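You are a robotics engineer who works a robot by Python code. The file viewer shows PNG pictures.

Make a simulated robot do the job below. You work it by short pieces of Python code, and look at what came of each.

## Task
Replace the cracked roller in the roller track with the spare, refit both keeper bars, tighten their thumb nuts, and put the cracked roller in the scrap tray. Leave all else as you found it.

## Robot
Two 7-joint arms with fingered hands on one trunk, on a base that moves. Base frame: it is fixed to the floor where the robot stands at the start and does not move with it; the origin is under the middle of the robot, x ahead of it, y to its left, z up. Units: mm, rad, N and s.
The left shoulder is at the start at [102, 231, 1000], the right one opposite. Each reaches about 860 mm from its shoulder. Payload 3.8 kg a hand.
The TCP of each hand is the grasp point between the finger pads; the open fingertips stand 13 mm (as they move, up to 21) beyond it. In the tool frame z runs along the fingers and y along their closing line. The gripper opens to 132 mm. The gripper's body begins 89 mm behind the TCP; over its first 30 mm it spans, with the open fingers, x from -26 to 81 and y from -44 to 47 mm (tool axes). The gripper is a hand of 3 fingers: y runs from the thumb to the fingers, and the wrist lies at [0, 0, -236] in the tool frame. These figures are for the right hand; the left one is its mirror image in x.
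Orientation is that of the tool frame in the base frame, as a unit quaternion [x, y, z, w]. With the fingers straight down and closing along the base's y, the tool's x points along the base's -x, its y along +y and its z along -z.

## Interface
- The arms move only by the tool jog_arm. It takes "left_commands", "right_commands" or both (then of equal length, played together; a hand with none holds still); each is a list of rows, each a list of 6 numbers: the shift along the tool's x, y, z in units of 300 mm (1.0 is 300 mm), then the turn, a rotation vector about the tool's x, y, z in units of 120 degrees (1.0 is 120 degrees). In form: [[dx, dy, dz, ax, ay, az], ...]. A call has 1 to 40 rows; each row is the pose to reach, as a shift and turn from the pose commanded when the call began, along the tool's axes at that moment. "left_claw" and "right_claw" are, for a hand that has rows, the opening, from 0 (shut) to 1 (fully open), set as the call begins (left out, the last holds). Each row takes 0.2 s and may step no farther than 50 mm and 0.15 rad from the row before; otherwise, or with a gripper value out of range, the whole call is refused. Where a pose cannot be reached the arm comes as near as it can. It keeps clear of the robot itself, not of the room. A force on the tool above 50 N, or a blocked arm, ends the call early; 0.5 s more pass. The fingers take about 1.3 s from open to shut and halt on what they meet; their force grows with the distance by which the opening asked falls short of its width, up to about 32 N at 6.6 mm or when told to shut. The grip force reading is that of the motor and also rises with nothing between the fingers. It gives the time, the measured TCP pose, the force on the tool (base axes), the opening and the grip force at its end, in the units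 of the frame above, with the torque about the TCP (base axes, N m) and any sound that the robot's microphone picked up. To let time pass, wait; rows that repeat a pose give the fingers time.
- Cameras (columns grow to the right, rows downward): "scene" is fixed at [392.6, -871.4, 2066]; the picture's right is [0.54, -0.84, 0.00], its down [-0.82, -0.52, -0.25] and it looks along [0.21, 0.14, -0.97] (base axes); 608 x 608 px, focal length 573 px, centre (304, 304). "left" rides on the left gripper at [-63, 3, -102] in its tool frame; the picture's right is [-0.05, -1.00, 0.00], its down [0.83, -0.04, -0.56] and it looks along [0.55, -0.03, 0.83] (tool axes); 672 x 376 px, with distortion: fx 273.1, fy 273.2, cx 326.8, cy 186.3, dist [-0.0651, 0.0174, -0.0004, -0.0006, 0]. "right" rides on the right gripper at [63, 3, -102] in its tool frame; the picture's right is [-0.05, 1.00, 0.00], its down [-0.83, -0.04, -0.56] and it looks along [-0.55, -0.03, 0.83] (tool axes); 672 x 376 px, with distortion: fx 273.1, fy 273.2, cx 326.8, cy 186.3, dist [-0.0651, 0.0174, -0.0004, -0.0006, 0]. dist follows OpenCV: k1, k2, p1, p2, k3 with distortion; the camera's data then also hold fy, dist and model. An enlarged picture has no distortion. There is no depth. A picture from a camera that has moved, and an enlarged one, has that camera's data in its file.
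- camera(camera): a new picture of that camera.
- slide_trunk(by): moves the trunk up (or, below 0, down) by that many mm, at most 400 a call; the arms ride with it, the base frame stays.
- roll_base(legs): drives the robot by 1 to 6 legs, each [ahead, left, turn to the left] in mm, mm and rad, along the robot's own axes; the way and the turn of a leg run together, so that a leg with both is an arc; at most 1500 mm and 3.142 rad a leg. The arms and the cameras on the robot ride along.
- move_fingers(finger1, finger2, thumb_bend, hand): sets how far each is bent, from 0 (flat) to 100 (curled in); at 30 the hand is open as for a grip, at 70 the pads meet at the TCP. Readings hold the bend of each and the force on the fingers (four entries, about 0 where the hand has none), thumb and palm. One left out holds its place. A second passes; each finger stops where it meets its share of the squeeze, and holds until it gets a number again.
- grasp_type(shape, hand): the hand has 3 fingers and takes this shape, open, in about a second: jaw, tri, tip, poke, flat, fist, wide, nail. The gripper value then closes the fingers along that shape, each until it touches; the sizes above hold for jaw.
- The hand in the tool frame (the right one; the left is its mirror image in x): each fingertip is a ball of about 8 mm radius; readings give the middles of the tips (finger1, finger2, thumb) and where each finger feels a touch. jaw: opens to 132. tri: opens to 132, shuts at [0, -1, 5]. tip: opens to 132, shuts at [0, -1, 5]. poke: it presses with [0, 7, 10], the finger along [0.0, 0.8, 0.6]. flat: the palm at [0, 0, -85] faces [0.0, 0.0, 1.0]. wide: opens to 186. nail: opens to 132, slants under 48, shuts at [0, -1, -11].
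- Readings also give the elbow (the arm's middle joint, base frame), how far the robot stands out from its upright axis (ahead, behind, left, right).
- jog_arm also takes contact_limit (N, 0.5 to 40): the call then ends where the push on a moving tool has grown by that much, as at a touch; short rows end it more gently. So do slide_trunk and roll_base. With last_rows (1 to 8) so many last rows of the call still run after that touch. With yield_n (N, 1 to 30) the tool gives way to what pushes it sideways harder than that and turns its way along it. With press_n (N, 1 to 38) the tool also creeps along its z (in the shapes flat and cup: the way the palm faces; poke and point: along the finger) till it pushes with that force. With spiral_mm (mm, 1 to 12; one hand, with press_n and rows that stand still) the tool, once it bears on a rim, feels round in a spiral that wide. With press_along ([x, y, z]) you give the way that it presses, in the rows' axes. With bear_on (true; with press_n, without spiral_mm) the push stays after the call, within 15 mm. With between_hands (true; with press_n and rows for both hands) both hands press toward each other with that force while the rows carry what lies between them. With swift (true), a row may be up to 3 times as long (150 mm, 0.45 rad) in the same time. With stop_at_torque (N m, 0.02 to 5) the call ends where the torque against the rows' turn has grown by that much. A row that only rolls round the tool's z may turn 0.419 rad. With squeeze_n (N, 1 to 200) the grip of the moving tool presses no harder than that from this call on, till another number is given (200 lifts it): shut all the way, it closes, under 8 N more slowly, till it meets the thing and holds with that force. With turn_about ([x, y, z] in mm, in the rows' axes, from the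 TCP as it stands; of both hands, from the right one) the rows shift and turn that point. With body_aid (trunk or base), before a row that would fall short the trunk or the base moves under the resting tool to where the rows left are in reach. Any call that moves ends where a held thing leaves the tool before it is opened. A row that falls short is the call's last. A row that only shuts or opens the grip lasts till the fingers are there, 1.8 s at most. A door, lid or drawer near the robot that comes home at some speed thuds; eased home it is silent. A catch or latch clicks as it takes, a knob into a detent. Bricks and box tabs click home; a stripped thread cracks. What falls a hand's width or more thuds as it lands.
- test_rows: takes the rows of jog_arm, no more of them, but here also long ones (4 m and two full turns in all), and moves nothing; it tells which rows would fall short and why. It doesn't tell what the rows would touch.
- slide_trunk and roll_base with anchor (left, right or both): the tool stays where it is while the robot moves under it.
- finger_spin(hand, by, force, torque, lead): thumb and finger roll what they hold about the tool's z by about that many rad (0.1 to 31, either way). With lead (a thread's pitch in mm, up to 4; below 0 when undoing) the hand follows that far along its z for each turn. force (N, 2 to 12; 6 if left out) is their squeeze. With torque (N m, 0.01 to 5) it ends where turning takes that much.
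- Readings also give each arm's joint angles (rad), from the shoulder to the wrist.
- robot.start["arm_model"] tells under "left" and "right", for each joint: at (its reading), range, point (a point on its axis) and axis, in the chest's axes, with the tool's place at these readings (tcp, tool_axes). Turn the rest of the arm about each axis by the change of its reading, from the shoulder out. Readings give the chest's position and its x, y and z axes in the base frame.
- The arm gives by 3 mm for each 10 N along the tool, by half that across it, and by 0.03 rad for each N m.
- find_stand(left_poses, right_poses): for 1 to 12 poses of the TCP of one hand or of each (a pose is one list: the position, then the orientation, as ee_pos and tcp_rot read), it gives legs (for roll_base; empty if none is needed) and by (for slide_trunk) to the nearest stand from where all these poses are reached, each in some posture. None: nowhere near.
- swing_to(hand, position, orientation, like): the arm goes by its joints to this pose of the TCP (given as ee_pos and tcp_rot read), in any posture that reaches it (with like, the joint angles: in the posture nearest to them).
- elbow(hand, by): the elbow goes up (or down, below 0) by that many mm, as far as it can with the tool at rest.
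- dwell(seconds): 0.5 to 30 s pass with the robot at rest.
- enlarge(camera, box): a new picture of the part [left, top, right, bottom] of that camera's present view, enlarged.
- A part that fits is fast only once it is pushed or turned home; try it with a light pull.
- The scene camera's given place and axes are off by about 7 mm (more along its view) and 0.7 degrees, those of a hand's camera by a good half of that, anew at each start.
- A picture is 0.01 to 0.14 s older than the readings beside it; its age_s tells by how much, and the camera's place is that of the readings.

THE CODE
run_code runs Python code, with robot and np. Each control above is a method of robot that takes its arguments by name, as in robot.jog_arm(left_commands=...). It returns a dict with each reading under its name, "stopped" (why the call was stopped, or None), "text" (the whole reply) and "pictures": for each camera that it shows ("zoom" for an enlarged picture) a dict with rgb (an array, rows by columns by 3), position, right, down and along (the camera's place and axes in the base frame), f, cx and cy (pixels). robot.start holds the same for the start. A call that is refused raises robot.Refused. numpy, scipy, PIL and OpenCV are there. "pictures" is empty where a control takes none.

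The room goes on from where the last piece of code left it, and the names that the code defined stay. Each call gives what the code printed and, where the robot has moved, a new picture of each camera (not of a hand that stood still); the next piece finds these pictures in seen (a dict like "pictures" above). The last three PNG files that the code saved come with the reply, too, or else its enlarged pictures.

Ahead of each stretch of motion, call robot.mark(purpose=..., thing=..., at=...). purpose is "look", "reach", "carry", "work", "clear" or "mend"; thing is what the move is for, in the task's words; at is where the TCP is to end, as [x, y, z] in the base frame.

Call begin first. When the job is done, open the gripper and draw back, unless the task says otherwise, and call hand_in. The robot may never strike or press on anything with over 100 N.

Request:
begin()

```text
The code runs in /workdir/runs/start0.
clock: 0.0
left_ee_pos: [365.8, -69.1, 1086.0]
left_tcp_rot: [-0.001, 1.0, 0.0, 0.0]
left_ft_force: [-0.2, 0.2, -0.2]
left_moment: [-0.02, 0.0, -0.02]
left_width: 132.1
left_gripper_force: 0.1
left_shape: jaw
left_bend: [30.0, 30.0, 30.0]
left_finger forces: [0.0, 0.0, 0.1, 0.1, 0.1, 0.0]
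left_fingertips: [[-12.8, 73.7, 5.7], [11.5, 73.3, 4.7], [-0.1, -75.9, 3.3]]
left_joint angles: [2.71, 0.545, -1.021, 1.393, -1.025, 2.011, 0.103]
left_elbow: [366.9, 194.5, 1184.0]
right_ee_pos: [278.0, -340.1, 1118.3]
right_tcp_rot: [0.001, 1.0, 0.001, 0.0]
right_ft_force: [0.1, -0.5, 0.3]
right_moment: [-0.01, -0.03, -0.04]
right_width: 132.0
right_gripper_force: 0.0
right_shape: jaw
right_bend: [30.0, 30.0, 30.0]
right_finger forces: [0.1, 0.0, 0.0, 0.0, 0.0, 0.0]
right_fingertips: [[12.2, 73.8, 5.3], [-12.8, 73.3, 6.2], [-0.2, -75.1, 4.1]]
right_joint angles: [1.227, 2.56, -0.002, 1.796, -0.515, 1.974, 2.047]
right_elbow: [34.6, -448.5, 1213.9]
trunk travel left (down, up): [-282.0, 200.0]
robot x, y, heading: [-2.6, 1.9, -0.002]
stands out: [453.0, 293.0, 293.0, 526.0]
chest position: [57.9, -0.0, 984.9]
chest axes: [[0.8332, 0.0, -0.553], [0.0, 1.0, 0.0], [0.553, 0.0, 0.8332]]
at 0 s; pictures: scene, right, left
```

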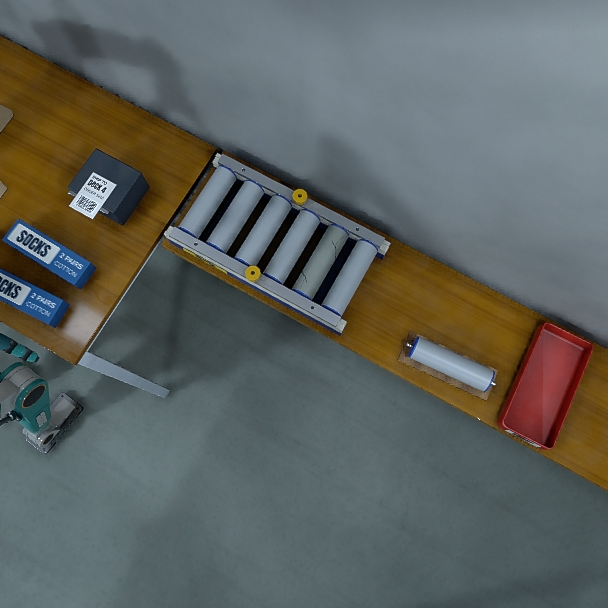

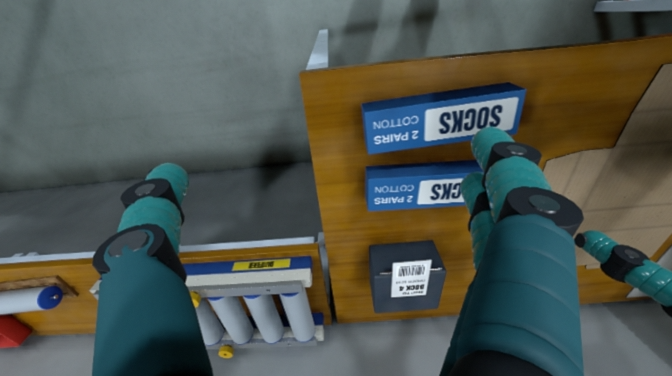

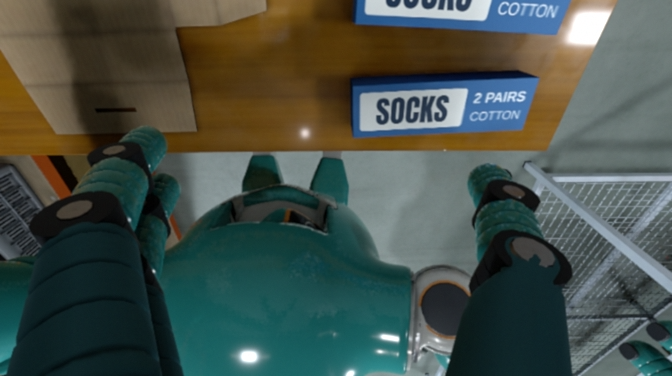

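```python
import json
from PIL import Image
print(robot.start.keys())
print(json.dumps(robot.start['arm_model'],default=str))
for k,p in robot.start['pictures'].items():
    print(k,{a:b for a,b in p.items() if a!='rgb'})
r=robot.enlarge(camera='scene',box=[150,120,410,380])
z=r['pictures']['zoom']; print({a:b for a,b in z.items() if a!='rgb'}, z['rgb'].shape)
r=robot.enlarge(camera='scene',box=[390,280,608,498])
r=robot.enlarge(camera='scene',box=[260,170,400,310])
```

```text
dict_keys(['stopped', 'text', 'clock', 'left_ee_pos', 'left_tcp_rot', 'left_ft_force', 'left_moment', 'left_width', 'left_gripper_force', 'left_shape', 'left_bend', 'left_finger forces', 'left_fingertips', 'left_joint angles', 'left_elbow', 'right_ee_pos', 'right_tcp_rot', 'right_ft_force', 'right_moment', 'right_width', 'right_gripper_force', 'right_shape', 'right_bend', 'right_finger forces', 'right_fingertips', 'right_joint angles', 'right_elbow', 'trunk travel left (down, up)', 'robot x, y, heading', 'stands out', 'chest position', 'chest axes', 'pictures', 'arm_model'])
{"left": {"at": [2.71085, 0.54437, -1.02014, 1.39242, -1.02538, 2.00992, 0.1028], "range": [[-1.15192, 2.96706], [-0.40143, 2.56563], [-2.56563, 2.56563], [0.03491, 2.51327], [-2.86234, 2.86234], [-2.00713, 2.00713], [-3.00197, 3.00197]], "point": [[20.0, 173.9, 0.0], [28.5, 231.4, 37.2], [67.7, 228.6, 125.6], [147.6, 195.0, 336.0], [131.8, 113.2, 390.8], [68.9, -69.1, 452.1], [99.3, -69.1, 406.3]], "axis": [[0.0, -0.9553, -0.2955], [-0.9086, -0.1234, 0.3989], [-0.4052, 0.0294, -0.9138], [0.8272, -0.4138, -0.3801], [0.3112, 0.9007, -0.3032], [0.8291, -0.1014, 0.5498], [-0.5527, -0.0005, 0.8334]], "slides": [false, false, false, false, false, false, false], "tcp": [199.5, -69.0, 255.2], "tool_axes": [[-0.8334, -0.0012, -0.5527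], [-0.0013, 1.0, -0.0003], [0.5527, 0.0005, -0.8334]]}, "right": {"at": [1.22662, 2.56005, -0.00122, 1.79594, -0.514, 1.97397, 2.04745], "range": [[-1.15192, 2.96706], [-0.40143, 2.56563], [-2.56563, 2.56563], [0.03491, 2.51327], [-2.86234, 2.86234], [-2.00713, 2.00713], [-3.00197, 3.00197]], "point": [[20.0, -173.9, 0.0], [39.2, -238.9, 12.9], [-18.7, -304.1, 54.8], [-143.8, -448.0, 179.1], [-114.7, -425.5, 271.8], [-20.9, -340.4, 429.6], [9.5, -340.3, 383.8]], "axis": [[0.0, -0.9553, 0.2955], [-0.3374, -0.2782, -0.8993], [-0.5986, -0.6739, 0.4331], [-0.7261, 0.6848, 0.0619], [0.4634, 0.4208, 0.7799], [-0.3825, 0.8888, -0.2523], [0.5534, 0.0018, -0.8329]], "slides": [false, false, false, false, false, false, false], "tcp": [109.9, -339.9, 232.8], "tool_axes": [[-0.8329, 0.0006, -0.5534], [-0.0005, 1.0, 0.0018], [0.5534, 0.0018, -0.8329]]}}
scene {'position': array([ 392.6, -871.4, 2066. ]), 'right': array([ 0.535 , -0.8449,  0.    ]), 'down': array([-0.8174, -0.5176, -0.253 ]), 'along': array([ 0.2137,  0.1353, -0.9675]), 'f': 573.1, 'cx': 304.0, 'cy': 304.0, 'age_s': 0.091}
right {'position': array([ 214.8, -335.4, 1219.9]), 'right': array([0.0528, 0.9986, 0.0029]), 'down': array([ 0.8306, -0.0454,  0.555 ]), 'along': array([ 0.5543, -0.027 , -0.8319]), 'f': 273.1, 'cx': 326.8, 'cy': 186.3, 'fy': 273.2, 'dist': array([-0.0651,  0.0174, -0.0004, -0.0006,  0.    ]), 'model': 'radial', 'age_s': 0.098}
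left {'position': array([ 428. ,  -67.1, 1188.8]), 'right': array([ 5.170e-02, -9.987e-01, -2.000e-04]), 'down': array([-0.8305, -0.0431,  0.5555]), 'along': array([-0.5547, -0.0285, -0.8315]), 'f': 273.1, 'cx': 326.8, 'cy': 186.3, 'fy': 273.2, 'dist': array([-0.0651,  0.0174, -0.0004, -0.0006,  0.    ]), 'model': 'radial', 'age_s': 0.089}
{'position': array([ 392.6, -871.4, 2066. ]), 'right': array([ 0.535 , -0.8449,  0.    ]), 'down': array([-0.8174, -0.5176, -0.253 ]), 'along': array([ 0.2137,  0.1353, -0.9675]), 'f': 1340.1, 'cx': 360.1, 'cy': 430.3, 'age_s': 0.091} (608, 608, 3)
at 0 s; pictures: 002_zoom.png, 003_zoom.png, 004_zoom.png
```

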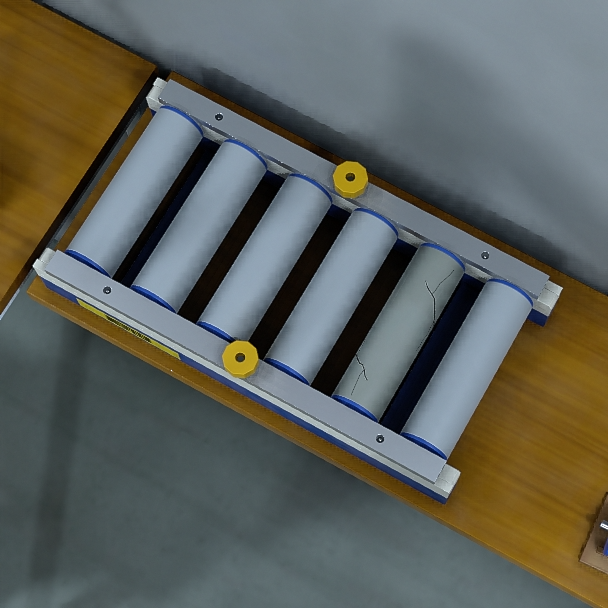

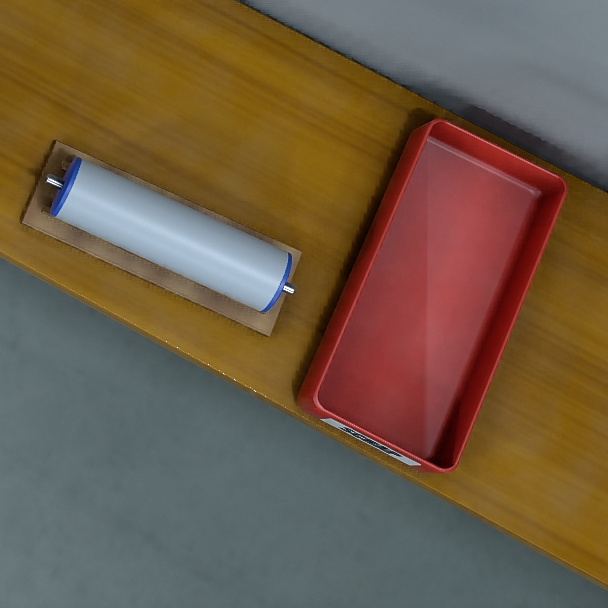

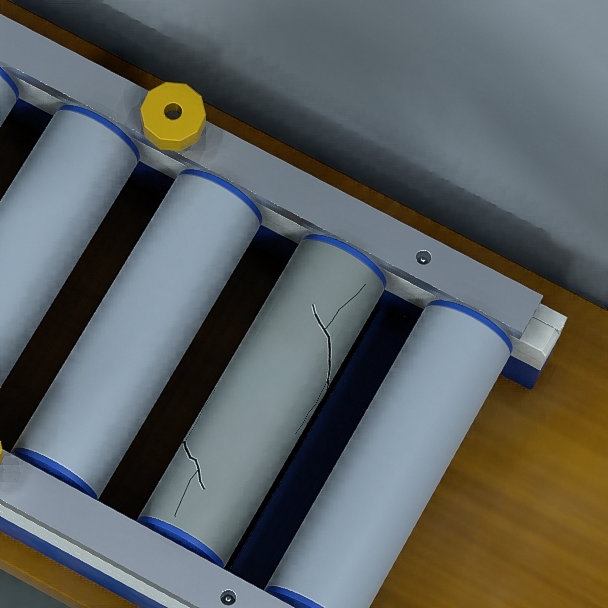

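```python
import cv2
def sv(name,im,s=1):
    im=np.asarray(im)
    if s!=1: im=cv2.resize(im,None,fx=s,fy=s,interpolation=cv2.INTER_CUBIC)
    Image.fromarray(im).save(name)
Z={}
Z['r1']=robot.enlarge(camera='right',box=[150,220,340,376])['pictures']['zoom']
Z['s1']=robot.enlarge(camera='scene',box=[215,235,315,335])['pictures']['zoom']
Z['s2']=robot.enlarge(camera='scene',box=[260,160,360,260])['pictures']['zoom']
for k,z in Z.items(): print(k,{a:b for a,b in z.items() if a!='rgb'}, z['rgb'].shape)
```

```text
r1 {'position': array([ 214.8, -335.4, 1219.9]), 'right': array([0.0528, 0.9986, 0.0029]), 'down': array([ 0.8306, -0.0454,  0.555 ]), 'along': array([ 0.5543, -0.027 , -0.8319]), 'f': 623.4, 'cx': 531.9, 'cy': -77.1, 'age_s': 0.098} (378, 672, 3)
s1 {'position': array([ 392.6, -871.4, 2066. ]), 'right': array([ 0.535 , -0.8449,  0.    ]), 'down': array([-0.8174, -0.5176, -0.253 ]), 'along': array([ 0.2137,  0.1353, -0.9675]), 'f': 3484.2, 'cx': 541.1, 'cy': 419.5, 'age_s': 0.091} (608, 608, 3)
s2 {'position': array([ 392.6, -871.4, 2066. ]), 'right': array([ 0.535 , -0.8449,  0.    ]), 'down': array([-0.8174, -0.5176, -0.253 ]), 'along': array([ 0.2137,  0.1353, -0.9675]), 'f': 3484.2, 'cx': 267.5, 'cy': 875.5, 'age_s': 0.091} (608, 608, 3)
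at 0 s; pictures: 005_zoom.png, 006_zoom.png, 007_zoom.png
```

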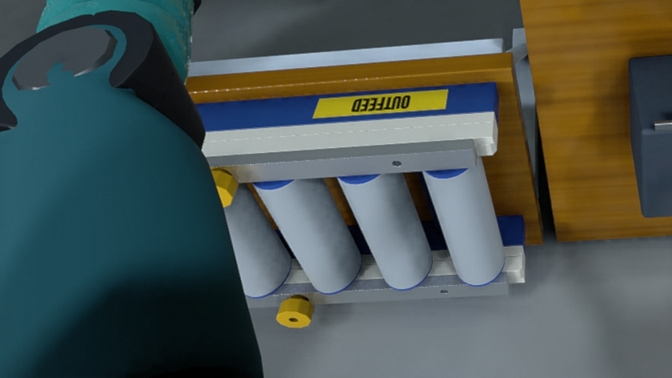

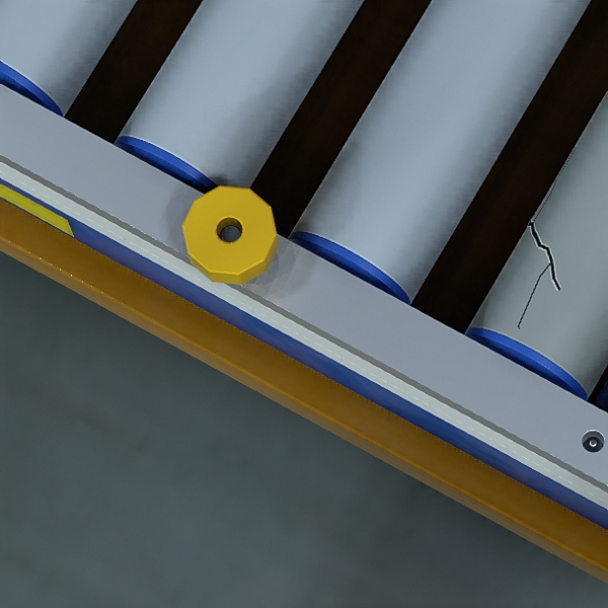

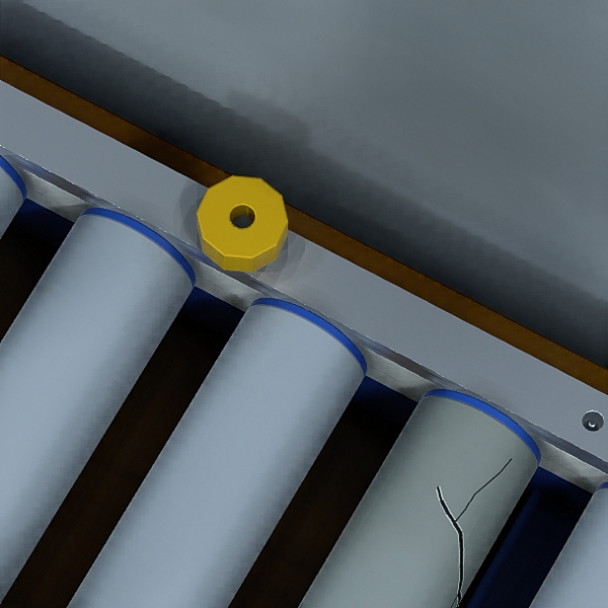

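```python
def ray(p,u,v):
    if 'dist' in p and p.get('dist') is not None and np.any(p['dist']):
        K=np.array([[p['f'],0,p['cx']],[0,p.get('fy',p['f']),p['cy']],[0,0,1]])
        x,y=cv2.undistortPoints(np.array([[[u,v]]],float),K,np.array(p['dist'],float))[0,0]
    else:
        x=(u-p['cx'])/p['f']; y=(v-p['cy'])/p.get('fy',p['f'])
    d=np.array(p['along'])+x*np.array(p['right'])+y*np.array(p['down'])
    return np.array(p['position'],float),d/np.linalg.norm(d)
def onz(p,u,v,z):
    o,d=ray(p,u,v); return o+d*(z-o[2])/d[2]
def tri(*obs):
    A=np.zeros((3,3));b=np.zeros(3);rs=[]
    for p,u,v in obs:
        o,d=ray(p,u,v);M=np.eye(3)-np.outer(d,d);A+=M;b+=M@o;rs.append((o,d))
    X=np.linalg.solve(A,b)
    return X.round(1),[round(float(np.linalg.norm(np.cross(X-o,d))),1) for o,d in rs]
def proj(p,X):
    X=np.asarray(X,float)-np.array(p['position'])
    c=np.array([X@p['right'],X@p['down'],X@p['along']])
    x,y=c[0]/c[2],c[1]/c[2]
    if 'dist' in p and p.get('dist') is not None and np.any(p['dist']):
        k1,k2,p1,p2,k3=p['dist'];r2=x*x+y*y;f=1+k1*r2+k2*r2*r2+k3*r2**3
        x,y=x*f+2*p1*x*y+p2*(r2+2*x*x),y*f+p1*(r2+2*y*y)+2*p2*x*y
    return np.array([p['f']*x+p['cx'],p.get('fy',p['f'])*y+p['cy']])
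np.set_printoptions(precision=3,suppress=True,linewidth=160)
S0=robot.start['pictures']['scene'];R0=robot.start['pictures']['right'];L0=robot.start['pictures']['left']
za=dict(S0);za.update(f=1340.1,cx=360.1,cy=430.3);Z['a']=za
print('far nut',tri((Z['s2'],242,216),(Z['r1'],294,319)))
print('far pinL',tri((za,219,117),(Z['r1'],444,291)))
print('near pinL',tri((za,107,290),(Z['r1'],396,163)))
print('table corner',tri((S0,76,364),(R0,300,72)))
print('table corner far',tri((S0,218,150),(R0,336,323)))
print('shelf corner',tri((za,28,291),(Z['r1'],512,54)))
print('shelf corner far',tri((za,172,72),(Z['r1'],542,244)))
print('table corner',tri((S0,76,364),(L0,548,150)))
print('table corner',tri((R0,300,72),(L0,548,150)))
```

```text
far nut (array([ 833.6, -584.3,  943.6]), [5.9, 5.9])
far pinL (array([ 826.3, -444.5,  926.5]), [6.4, 6.4])
near pinL (array([ 628.5, -455.2,  928.1]), [6.5, 6.5])
table corner (array([ 285.6, -368.9,  862.7]), [5.1, 5.1])
table corner far (array([ 862.8, -340.4,  860.2]), [6.5, 6.5])
shelf corner (array([ 602.5, -364.2,  846.9]), [9.4, 9.4])
shelf corner far (array([ 867.7, -352.8,  861.3]), [6.3, 6.3])
table corner (array([ 290.1, -369.6,  871.1]), [0.7, 0.7])
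table corner (array([ 283.8, -373.2,  864.3]), [3.7, 3.7])
at 0 s; pictures: none, as the robot has not moved
```

```python
for n,(u,v),z in [('far nut',(350,177),945),('near nut',(240,358),945),('farpinL',(219,117),927),('farpinR',(485,255),927),('nearpinL',(107,290),927),('nearpinR',(380,439),927),
  ('farbar L outer',(168,80),927),('farbar L inner',(158,99),927),('farbar R outer',(549,277),927),('farbar R inner',(538,296),927),
  ('nearbar L inner',(56,250),927),('nearbar L outer',(45,270),927),('nearbar R inner',(447,459),927),('nearbar R outer',(436,480),927),
  ('shelf near L',(28,291),860),('shelf far L',(172,72),860),('shelf near R',(608,590),860),('shelf far R',(608,295),860)]:
    print(n,onz(za,u,v,z))
zb=dict(S0);s=608/218;zb.update(f=573.1*s,cx=(304-390)*s,cy=(304-280)*s)
for n,(u,v),z in [('spare pinL',(47,179),890),('spare pinR',(294,290),890),('board',(56,141),865),('board',(22,222),865),('board',(270,336),865),('board',(302,254),865),
 ('tray',(433,117),900),('tray',(570,180),900),('tray',(453,476),900),('tray',(310,408),900),('edge',(0,257),860),('edge',(608,585),860),('faredge',(240,0),860),('faredge',(608,192),860)]:
    print(n,onz(zb,u,v,z))
Z['c']=robot.enlarge(camera='scene',box=[395,310,505,420])['pictures']['zoom']
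Z['d']=robot.enlarge(camera='right',box=[0,250,130,376])['pictures']['zoom']
Z['e']=robot.enlarge(camera='scene',box=[300,215,400,345])['pictures']['zoom']
```

```text
far nut [ 836.487 -579.47   945.   ]
near nut [ 639.227 -590.583  945.   ]
farpinL [ 829.551 -438.46   927.   ]
farpinR [ 844.209 -719.931  927.   ]
nearpinL [ 632.541 -448.895  927.   ]
nearpinR [ 646.855 -731.081  927.   ]
farbar L outer [ 835.727 -376.415  927.   ]
farbar L inner [ 814.36  -379.679  927.   ]
farbar R outer [ 856.933 -779.881  927.   ]
farbar R inner [ 835.845 -780.717  927.   ]
nearbar L inner [ 639.409 -387.391  927.   ]
nearbar L outer [ 618.252 -390.301  927.   ]
nearbar R inner [ 662.9   -790.122  927.   ]
nearbar R outer [ 641.748 -791.823  927.   ]
shelf near L [ 605.411 -360.806  860.   ]
shelf far L [ 871.261 -345.658  860.   ]
shelf near R [ 652.812 -971.344  860.   ]
shelf far R [ 898.573 -831.373  860.   ]
spare pinL [ 693.876 -934.209  890.   ]
spare pinR [  718.982 -1128.375   890.   ]
board [ 729.699 -926.681  865.   ]
board [ 661.417 -935.963  865.   ]
board [  685.996 -1134.574   865.   ]
board [  753.225 -1126.39    865.   ]
tray [  886.664 -1154.206   900.   ]
tray [  897.802 -1261.176   900.   ]
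tray [  659.648 -1281.898   900.   ]
tray [  647.521 -1174.803   900.   ]
edge [ 630.497 -935.515  860.   ]
edge [  659.832 -1423.712   860.   ]
faredge [ 907.495 -993.241  860.   ]
faredge [  922.168 -1303.055   860.   ]
at 0 s; pictures: 008_zoom.png, 009_zoom.png, 010_zoom.png
```

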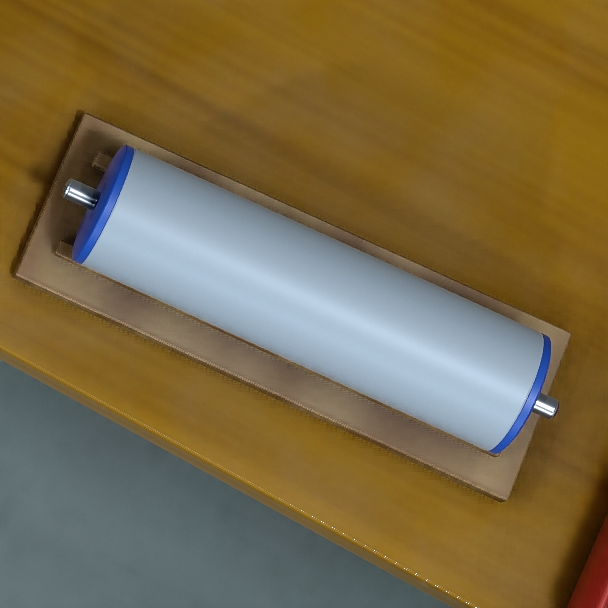

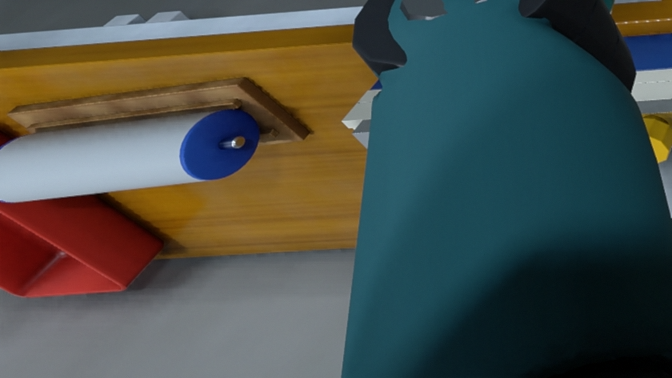

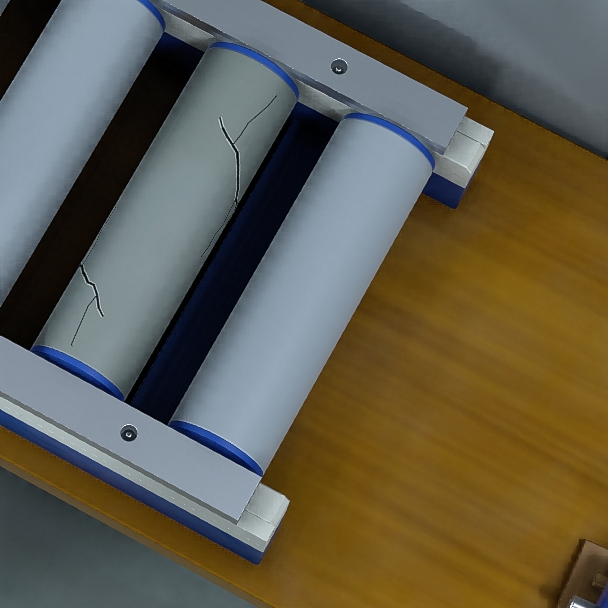

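```python
print('wall foot',[onz(R0,u,v,0) for u,v in [(5,191),(100,182),(200,171),(305,161)]])
print('leg foot',onz(S0,168,393,0),onz(R0,323,30,0),tri((S0,168,393),(R0,323,30)))
print('feet',onz(L0,262,155,50),onz(L0,332,157,50),onz(L0,245,190,50),onz(L0,348,200,50))
print('box',tri((S0,149,186),(R0,374,313)),tri((S0,125,224),(R0,369,246)))
for n,(u,v),z in [('box',(149,186),900),('box',(125,224),880),('box',(96,148),930),('box',(68,186),900),('socks2',(96,266),880),('socks2',(82,289),870),('socks1',(69,304),880),('socks1',(55,326),870),('table back',(0,36),862),('table back',(218,150),862),('card',(13,113),865),('card',(7,188),865)]:
    print(n,onz(S0,u,v,z))
print(tri((Z['c'],68,190),(Z['d'],238,143)), tri((Z['c'],84,113),(Z['d'],311,132)), tri((Z['c'],14,274),(Z['d'],245,79)))
from scipy.spatial.transform import Rotation as Rot
def Rdown(yaw):
    # tool z down, tool y at angle yaw (from base +x)
    y=np.array([np.cos(yaw),np.sin(yaw),0]);z=np.array([0,0,-1.]);x=np.cross(y,z)
    return np.column_stack([x,y,z])
def Q(R): return [float(a) for a in Rot.from_matrix(R).as_quat()]
def P(p,R): return [float(a) for a in p]+Q(R)
a=0.052
r=robot.find_stand(left_poses=[P([836,-580,940],Rdown(-np.pi/2+a)),P([639,-590,940],Rdown(-np.pi/2+a)),P([836,-580,925],Rdown(a)),P([639,-590,925],Rdown(np.pi+a))],
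  right_poses=[P([745,-690,910],Rdown(np.pi/2+a)),P([706,-1030,890],Rdown(np.pi+.13)),P([770,-1218,900],Rdown(np.pi/2+.08))])
print(r['text'])
Z['f']=robot.enlarge(camera='scene',box=[0,20,260,400])['pictures']['zoom']
```

```text
wall foot [array([  960.086, -2221.611,     0.   ]), array([  931.465, -1619.459,     0.   ]), array([  895.363, -1032.467,     0.   ]), array([ 867.998, -477.   ,    0.   ])]
leg foot [ 310.112 -347.264    0.   ] [ 287.575 -350.68     0.   ] (array([ 299., -347.,  -17.]), [11.1, 11.1])
feet [-171.708  205.543   50.   ] [-165.715 -121.938   50.   ] [-375.944  308.358   50.   ] [-411.41  -220.493   50.   ]
box (array([ 689.1, -279.3,  931.9]), [8.5, 8.5]) (array([ 597.6, -269.3,  860.7]), [7.0, 7.0])
box [ 694.867 -272.25   900.   ]
box [ 597.059 -271.588  880.   ]
box [ 698.557 -134.608  930.   ]
box [ 598.553 -120.144  900.   ]
socks2 [ 484.572 -277.272  880.   ]
socks2 [ 427.268 -278.759  870.   ]
socks1 [ 385.641 -280.85   880.   ]
socks1 [ 331.253 -280.846  870.   ]
table back [835.177 299.045 862.   ]
table back [ 865.176 -334.431  862.   ]
card [684.242 130.561 865.   ]
card [526.153  17.166 865.   ]
(array([ 690.6, -937.1,  891.1]), [3.6, 3.6]) (array([ 727.7, -929.8,  858.7]), [4.8, 4.8]) (array([ 658.5, -937.6,  860.6]), [4.1, 4.1])
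legs: [[300.0, -675.0, 0.0]]
by: 0.0
at 0 s; pictures: scene, 012_zoom.png
```

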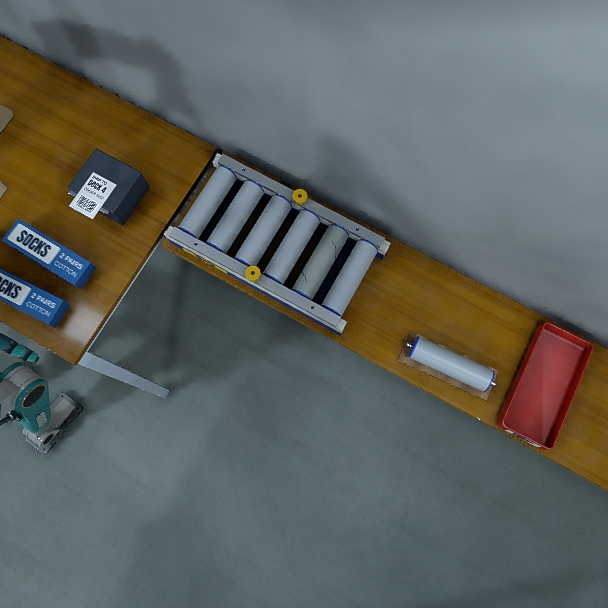

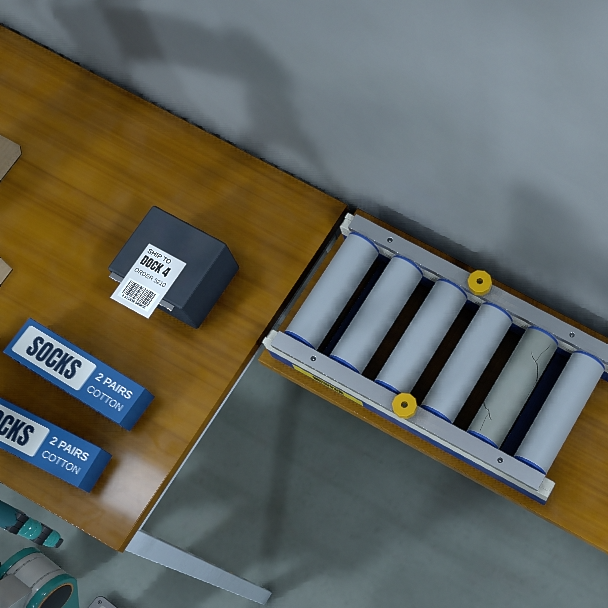

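```python
from scipy.optimize import least_squares
AM=robot.start['arm_model']
def rotm(ax,a): return Rot.from_rotvec(np.asarray(ax,float)/np.linalg.norm(ax)*a).as_matrix()
def fk(hand,q,chest):
    m=AM[hand];R=np.eye(3);t=np.zeros(3);pts=[]
    for i in range(7):
        p=np.array(m['point'][i]);pts.append(R@p+t)
        Ri=rotm(m['axis'][i],q[i]-m['at'][i]);t=R@(p-Ri@p)+t;R=R@Ri
    cp,cR=chest
    return cR@(R@np.array(m['tcp'])+t)+cp,cR@R@np.array(m['tool_axes']).T,[cR@p+cp for p in pts]
def chest_of(r): return np.array(r['chest position']),np.array(r['chest axes']).T
c0=chest_of(robot.start)
for h in('left','right'):
    p,R,pts=fk(h,robot.start[h+'_joint angles'],c0);print(p,R,pts[3])
def ik(hand,p,R,chest,q0,w=0.02):
    lo,hi=np.array(AM[hand]['range']).T
    def f(q):
        pp,RR,_=fk(hand,q,chest)
        return np.r_[(pp-p),300*Rot.from_matrix(RR@R.T).as_rotvec(),w*10*(q-q0)]
    s=least_squares(f,np.clip(q0,lo+.01,hi-.01),bounds=(lo,hi),max_nfev=60)
    return s.x,np.linalg.norm(s.fun[:6])
def best(hand,p,R,chest,n=8,seed=0):
    lo,hi=np.array(AM[hand]['range']).T;rng=np.random.default_rng(seed);out=[]
    for k in range(n):
        q0=lo+(hi-lo)*rng.uniform(.15,.85,7)
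        def f(q):
            pp,RR,_=fk(hand,q,chest)
            return np.r_[(pp-p),300*Rot.from_matrix(RR@R.T).as_rotvec(),2*((q-(lo+hi)/2)/((hi-lo)/2))**5]
        s=least_squares(f,q0,bounds=(lo,hi),max_nfev=50)
        out.append((np.linalg.norm(s.fun),np.linalg.norm(s.fun[:6]),s.x))
    out.sort(key=lambda a:a[0]);_,e,q=out[0]
    return q,e,np.min(np.minimum(q-lo,hi-q)),fk(hand,q,chest)[2][3]
def chest_guess(x,y,h,dz,bow,cx):
    Rz=rotm([0,0,1],h);return np.array([x,y,0])+Rz@np.array([cx,0,985+dz]),Rz@rotm([0,1,0],bow)
T=[('left','farnut',[836,-580,940],-np.pi/2+a),('left','nearnut',[639,-590,940],-np.pi/2+a),('left','farbar',[836,-580,930],a),('left','farbarup',[790,-500,1040],a),('left','nearbar',[639,-590,930],np.pi+a),('left','nearbarup',[639,-590,1000],np.pi+a),
 ('left','barpark',[780,-160,875],np.pi+a),('left','nutpark',[535,-325,875],-np.pi/2+a),('right','crack',[745,-690,915],np.pi/2+a),('right','spare',[706,-1030,890],np.pi+.13),('right','spare2',[706,-1030,890],.13),('right','tray',[770,-1218,900],np.pi/2+.08)]
for ch in [chest_guess(290,-700,.05,0,.586,58),chest_guess(290,-700,.05,130,.3,30)]:
    print()
    for h,n,p,yw in T:
        q,e,m,el=best(h,np.array(p,float),Rdown(yw),ch,n=4);print(n,q.round(2),round(e,1),round(m,2),el.round(0))
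# finger joint discs in tool frame
camR=dict(R0);Rt=Rot.from_quat(robot.start['right_tcp_rot']).as_matrix();pt=np.array(robot.start['right_ee_pos'])
def ontoolx(p,u,v,x,Rt,pt):
    o,d=ray(p,u,v);o=Rt.T@(o-pt);d=Rt.T@d;return o+d*(x-o[0])/d[0]
for u,v,x in [(147,190,10),(128,243,10),(168,181,0),(517,148,22),(545,203,22),(490,146,12)]: print(ontoolx(R0,u,v,x,Rt,pt))
```

```text
[ 365.529  -68.439 1086.777] [[-1.    -0.002 -0.001]
 [-0.002  1.     0.002]
 [ 0.001  0.002 -1.   ]] [ 366.871  195.223 1183.011]
[ 278.283 -340.21  1118.022] [[-1.     0.001  0.001]
 [ 0.001  1.     0.001]
 [-0.001  0.001 -1.   ]] [  37.089 -448.045 1213.599]

farnut [ 2.54  0.97 -1.53  1.46  2.   -1.67 -0.53] 0.0 0.34 [ 652. -348. 1135.]
nearnut [ 2.97  1.17 -1.79  2.18 -0.86  1.38  3.  ] 2.1 0.0 [ 564. -303. 1214.]
farbar [ 2.52  0.97 -1.53  1.48  1.99 -1.65  1.05] 0.0 0.36 [ 653. -346. 1130.]
farbarup [ 2.72  1.18 -1.53  1.5   2.11 -1.87  0.96] 0.0 0.13 [ 597. -296. 1173.]
nearbar [ 2.51  1.15 -1.25  2.21 -1.01  1.63  1.65] 0.0 0.31 [ 622. -293. 1134.]
nearbarup [ 2.63  1.14 -1.2   2.05 -0.88  1.76  1.6 ] 0.0 0.25 [ 609. -302. 1162.]
barpark [-0.18  2.19  0.64  1.24 -1.05  1.51  0.03] 0.0 0.37 [ 483. -193. 1115.]
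nutpark [-0.68  1.55  1.71  2.46 -1.09  1.75  2.4 ] 0.0 0.05 [ 310. -139. 1046.]
crack [ 2.71  0.87 -1.68  1.76 -1.01  1.44  2.92] 0.0 0.08 [ 671. -979. 1175.]
spare [ 0.81  2.14 -0.    2.09 -1.02  1.49  0.59] 0.0 0.42 [  465. -1206.  1134.]
spare2 [ 2.6  -0.11  1.69  2.17 -1.95 -1.65 -1.61] 0.0 0.29 [ 651. -738. 1091.]
tray [ 0.96  2.01 -0.28  1.48 -1.2   1.68  1.61] 0.1 0.33 [  474. -1225.  1093.]

farnut [ 2.21  0.82 -1.86  1.47 -1.09  1.26  2.53] 0.0 0.47 [ 638. -370. 1255.]
nearnut [ 2.68  0.89 -2.21  2.26 -1.03  0.83  2.96] 0.1 0.05 [ 561. -373. 1367.]
farbar [ 2.03  0.84 -1.6   1.48  1.86 -1.4   1.03] 0.0 0.61 [ 647. -352. 1209.]
farbarup [ 2.25  1.14 -1.65  1.66  2.02 -1.53  0.94] 0.0 0.48 [ 582. -285. 1276.]
nearbar [ 2.1   1.04 -1.56  2.27 -1.34  1.3   1.63] 0.0 0.24 [ 612. -301. 1239.]
nearbarup [ 2.24  1.09 -1.5   2.22 -1.14  1.39  1.55] 0.0 0.29 [ 590. -298. 1278.]
barpark [ 1.61  1.56 -1.52  1.34 -1.31  1.33  0.11] 0.0 0.67 [ 488. -170. 1174.]
nutpark [-0.64  1.68  0.82  2.49 -1.54  1.37  2.42] 0.1 0.02 [ 309. -137. 1169.]
crack [ 2.5   0.6  -2.15  1.76 -0.87  0.9   2.74] 0.0 0.26 [ 640. -913. 1321.]
spare [ 1.61  1.73 -1.4   2.16 -1.44  1.32  0.71] 0.0 0.35 [  491. -1226.  1197.]
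spare2 [ 2.26 -0.16  2.15  2.16 -1.65 -1.34 -1.56] 0.0 0.24 [ 636. -746. 1191.]
tray [ 1.53  1.77 -1.43  1.54 -1.31  1.35  1.64] 0.0 0.66 [  477. -1232.  1194.]
[ 10.    -65.512 -19.074]
[ 10.    -55.576 -46.946]
[  0.    -72.272   3.36 ]
[ 22.     65.729 -21.838]
[ 22.     55.497 -51.113]
[12.    70.498  0.262]
at 0 s; pictures: none, as the robot has not moved
```

```python
def show(r,hands=('left','right')):
    print('stopped:',r.get('stopped'),'clock',r.get('clock'))
    for h in hands:
        if h+'_ee_pos' in r:
            R=Rot.from_quat(r[h+'_tcp_rot']).as_matrix()
            print(h,'pos',r[h+'_ee_pos'],'yaw',round(np.degrees(np.arctan2(R[1,1],R[0,1])),2),'z',R[:,2].round(3),'F',r[h+'_ft_force'],'M',r[h+'_moment'],'w',r[h+'_width'],'gf',r[h+'_gripper_force'])
            print('   q',r[h+'_joint angles'],'tips',r[h+'_fingertips'],'ff',r[h+'_finger forces'],'elbow',r[h+'_elbow'])
robot.mark(purpose='reach',thing='roller track',at=[660,-750,1216])
r=robot.slide_trunk(by=130)
print(r['text'])
r=robot.roll_base(legs=[[-40,-420,0],[100,-210,0]])
print(r['text'])
last=r
```

```text
clock: 2.7
left_ee_pos: [364.3, -69.4, 1216.9]
left_tcp_rot: [0.0, 1.0, 0.001, 0.0]
left_ft_force: [-0.8, 0.2, 0.9]
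left_moment: [-0.02, -0.03, 0.0]
left_width: 132.1
left_gripper_force: 0.0
left_shape: jaw
left_bend: [30.0, 30.0, 30.0]
left_finger forces: [0.0, 0.0, 0.0, 0.0, 0.0, 0.0]
left_fingertips: [[-12.8, 73.7, 5.7], [11.5, 73.3, 4.7], [-0.1, -75.9, 3.3]]
left_joint angles: [2.503, 0.511, -1.016, 1.311, -1.066, 2.009, -0.005]
left_elbow: [338.3, 196.1, 1314.7]
right_ee_pos: [278.6, -340.7, 1247.9]
right_tcp_rot: [0.001, 1.0, 0.001, 0.0]
right_ft_force: [-0.3, 0.3, -0.3]
right_moment: [-0.01, -0.02, 0.0]
right_width: 132.0
right_gripper_force: 0.2
right_shape: jaw
right_bend: [30.0, 30.0, 30.0]
right_finger forces: [0.0, 0.1, 0.0, 0.0, 0.0, 0.0]
right_fingertips: [[12.2, 73.8, 5.3], [-12.8, 73.3, 6.2], [-0.2, -75.1, 4.1]]
right_joint angles: [0.869, 2.557, 0.051, 1.742, -0.517, 1.899, 1.969]
right_elbow: [22.2, -437.7, 1363.1]
trunk travel left (down, up): [-412.0, 70.0]
robot x, y, heading: [-2.6, 1.9, -0.002]
stands out: [453.0, 280.0, 297.0, 509.0]
chest position: [28.6, 0.7, 1115.3]
chest axes: [[0.9263, 0.0, -0.3767], [0.0, 1.0, 0.0], [0.3767, 0.0, 0.9263]]
clock: 9.2
left_ee_pos: [425.6, -697.3, 1216.5]
left_tcp_rot: [-0.001, 1.0, 0.001, 0.001]
left_ft_force: [-0.5, -0.2, 0.1]
left_moment: [-0.03, -0.01, 0.0]
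left_width: 132.1
left_gripper_force: 0.0
left_shape: jaw
left_bend: [30.0, 30.0, 30.0]
left_finger forces: [0.0, 0.0, 0.1, 0.1, 0.1, 0.0]
left_fingertips: [[-12.8, 73.7, 5.7], [11.5, 73.3, 4.7], [-0.1, -75.9, 3.3]]
left_joint angles: [2.503, 0.511, -1.016, 1.311, -1.066, 2.009, -0.005]
left_elbow: [397.7, -436.3, 1315.7]
right_ee_pos: [339.6, -969.6, 1249.2]
right_tcp_rot: [0.0, 1.0, 0.001, 0.0]
right_ft_force: [0.5, 0.7, -0.5]
right_moment: [-0.03, 0.0, 0.01]
right_width: 132.0
right_gripper_force: 0.0
right_shape: jaw
right_bend: [30.0, 30.0, 30.0]
right_finger forces: [0.0, 0.1, 0.0, 0.0, 0.0, 0.1]
right_fingertips: [[12.2, 73.8, 5.3], [-12.8, 73.3, 6.2], [-0.2, -75.1, 4.1]]
right_joint angles: [0.869, 2.557, 0.052, 1.742, -0.517, 1.899, 1.969]
right_elbow: [82.8, -1062.8, 1362.0]
trunk travel left (down, up): [-412.0, 70.0]
robot x, y, heading: [61.3, -630.6, 0.002]
stands out: [452.0, 280.0, 297.0, 509.0]
chest position: [89.5, -630.1, 1112.6]
chest axes: [[0.9265, 0.0027, -0.3764], [-0.003, 1.0, -0.0003], [0.3764, 0.0015, 0.9265]]
at 9 s; pictures: scene, right, left
```

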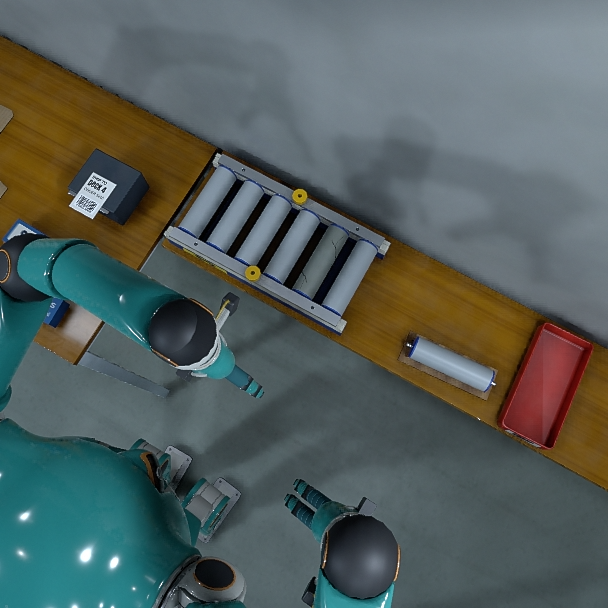

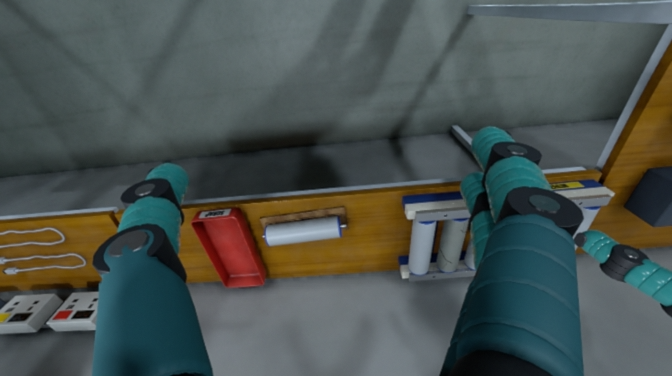

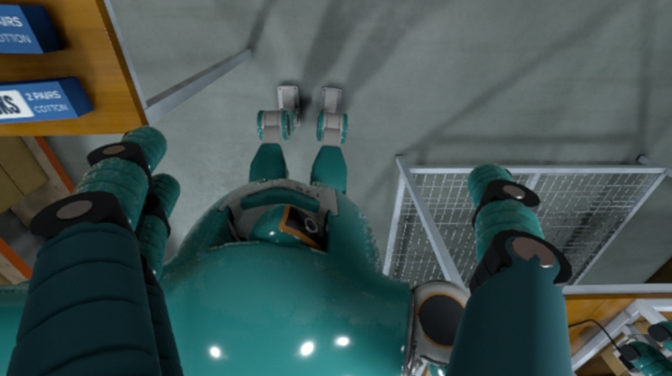

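```python
V={}
def keep(name,cam,boxes=(),r=None):
    rr=robot.camera(camera=cam); p=rr['pictures'][cam]; p=dict(p)
    if cam!='scene':
        p['tp']=np.array(rr.get(cam+'_ee_pos',last[cam+'_ee_pos']));p['tR']=Rot.from_quat(rr.get(cam+'_tcp_rot',last[cam+'_tcp_rot'])).as_matrix()
    p['cam']=cam;V[name]=p
    for i,b in enumerate(boxes):
        z=dict(robot.enlarge(camera=cam,box=b)['pictures']['zoom']);z['cam']=cam
        if cam!='scene': z['tp']=p['tp'];z['tR']=p['tR']
        V[name+'_%d'%i]=z
    return rr
rr=keep('R1','right',[[380,170,520,290],[180,195,360,295]]);print(rr.keys())
for k in('a','s1','s2','c','e'): Z[k]['cam']='scene'
robot.mark(purpose='reach',thing='roller track',at=[660,-740,1216])
last=robot.roll_base(legs=[[230,-65,0.05]])
show(last);print(last['robot x, y, heading'],last['chest position'],last['chest axes'])
```

```text
dict_keys(['stopped', 'text', 'taken', 'pictures'])
stopped: None clock 11.6
left pos [659.1, -740.4, 1217.3] yaw 93.09 z [ 0.002  0.002 -1.   ] F [-1.2, -0.1, 0.1] M [-0.02, -0.02, -0.02] w 132.1 gf 0.0
   q [2.503, 0.511, -1.016, 1.311, -1.066, 2.009, -0.005] tips [[-12.8, 73.7, 5.7], [11.5, 73.3, 4.7], [-0.1, -75.9, 3.3]] ff [0.0, 0.0, 0.0, 0.0, 0.0, 0.1] elbow [619.4, -478.2, 1315.5]
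right pos [585.5, -1014.2, 1248.2] yaw 92.98 z [-0.     0.002 -1.   ] F [-0.1, -1.1, 0.7] M [-0.02, -0.02, 0.0] w 132.0 gf 0.0
   q [0.869, 2.557, 0.052, 1.742, -0.517, 1.899, 1.969] tips [[12.2, 73.8, 5.3], [-12.8, 73.3, 6.2], [-0.2, -75.1, 4.1]] ff [0.0, 0.0, 0.0, 0.0, 0.0, 0.1] elbow [333.2, -1120.3, 1365.0]
[290.8, -689.7, 0.056] [319.1, -687.0, 1113.3] [[0.9252, 0.0484, -0.3764], [-0.0523, 0.9986, 0.0], [0.3759, 0.0197, 0.9265]]
at 12 s; pictures: scene, right, left, 018_zoom.png, 019_zoom.png
```

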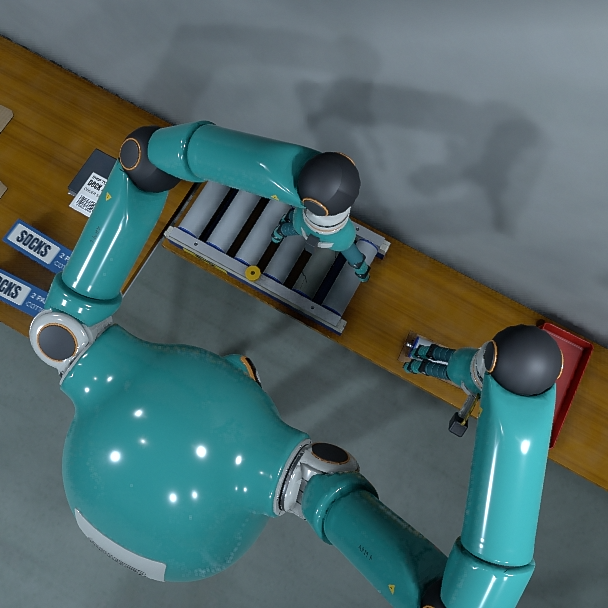

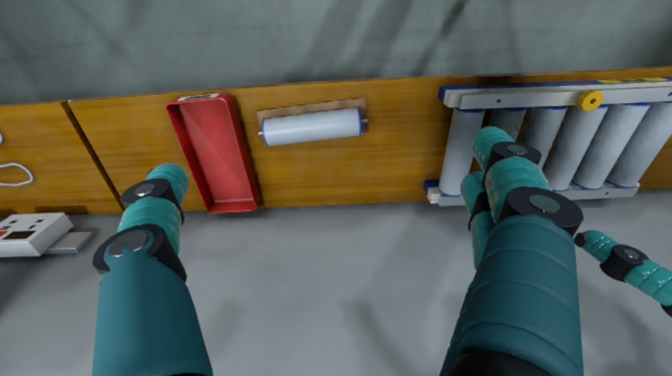

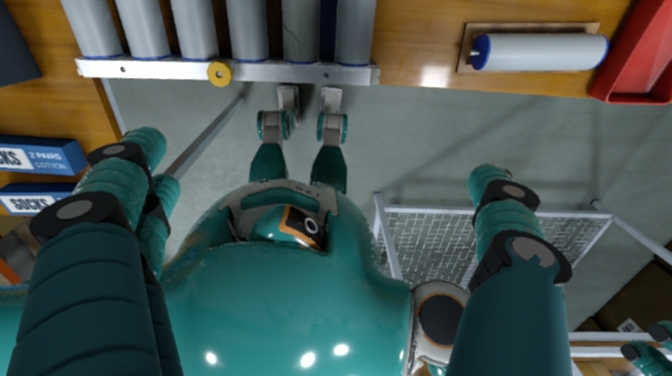

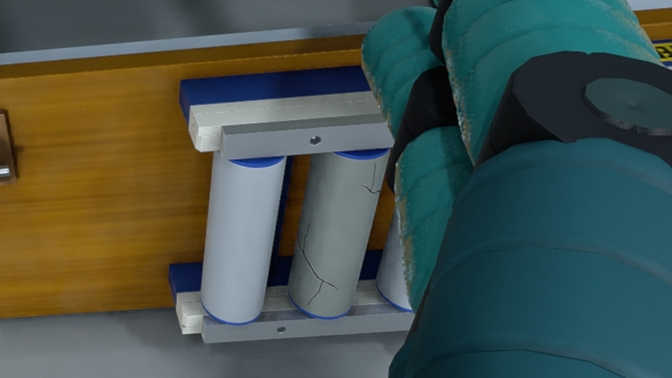

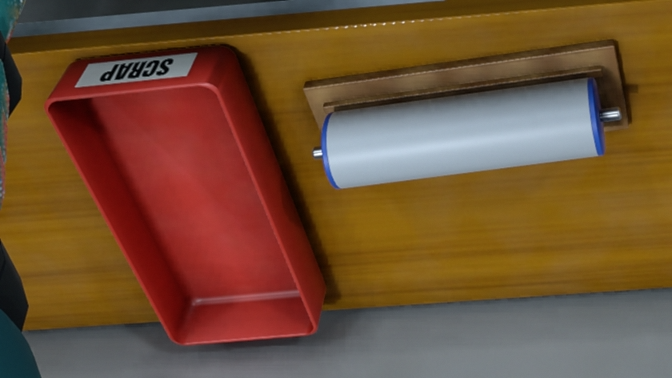

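```python
keep('L2','left',[[100,20,260,110],[260,20,420,110],[450,5,630,106]]);
```

```text
at 12 s; pictures: 023_zoom.png, 024_zoom.png, 025_zoom.png
```

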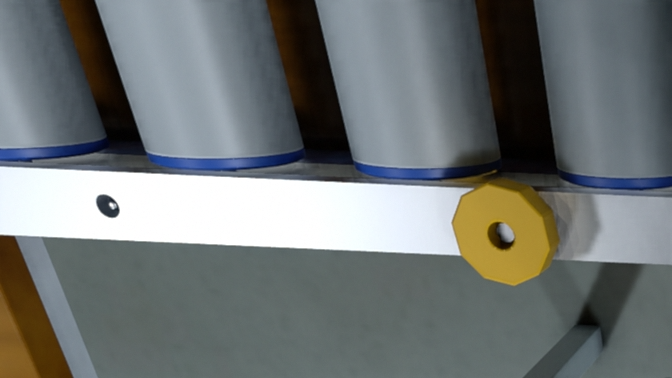

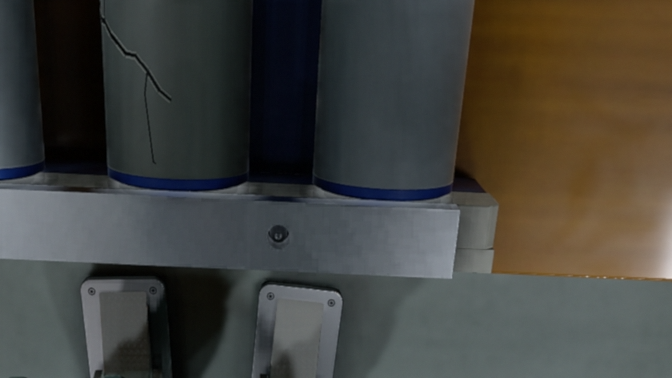

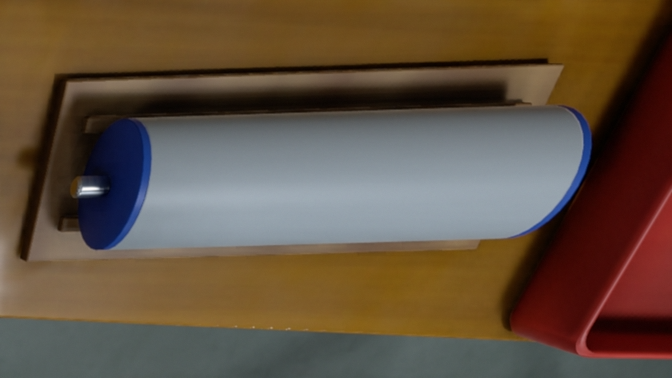

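```python
keep('R2','right',[[420,70,672,212],[540,70,672,144],[240,80,390,164]]);
```

```text
at 12 s; pictures: 027_zoom.png, 028_zoom.png, 029_zoom.png
```

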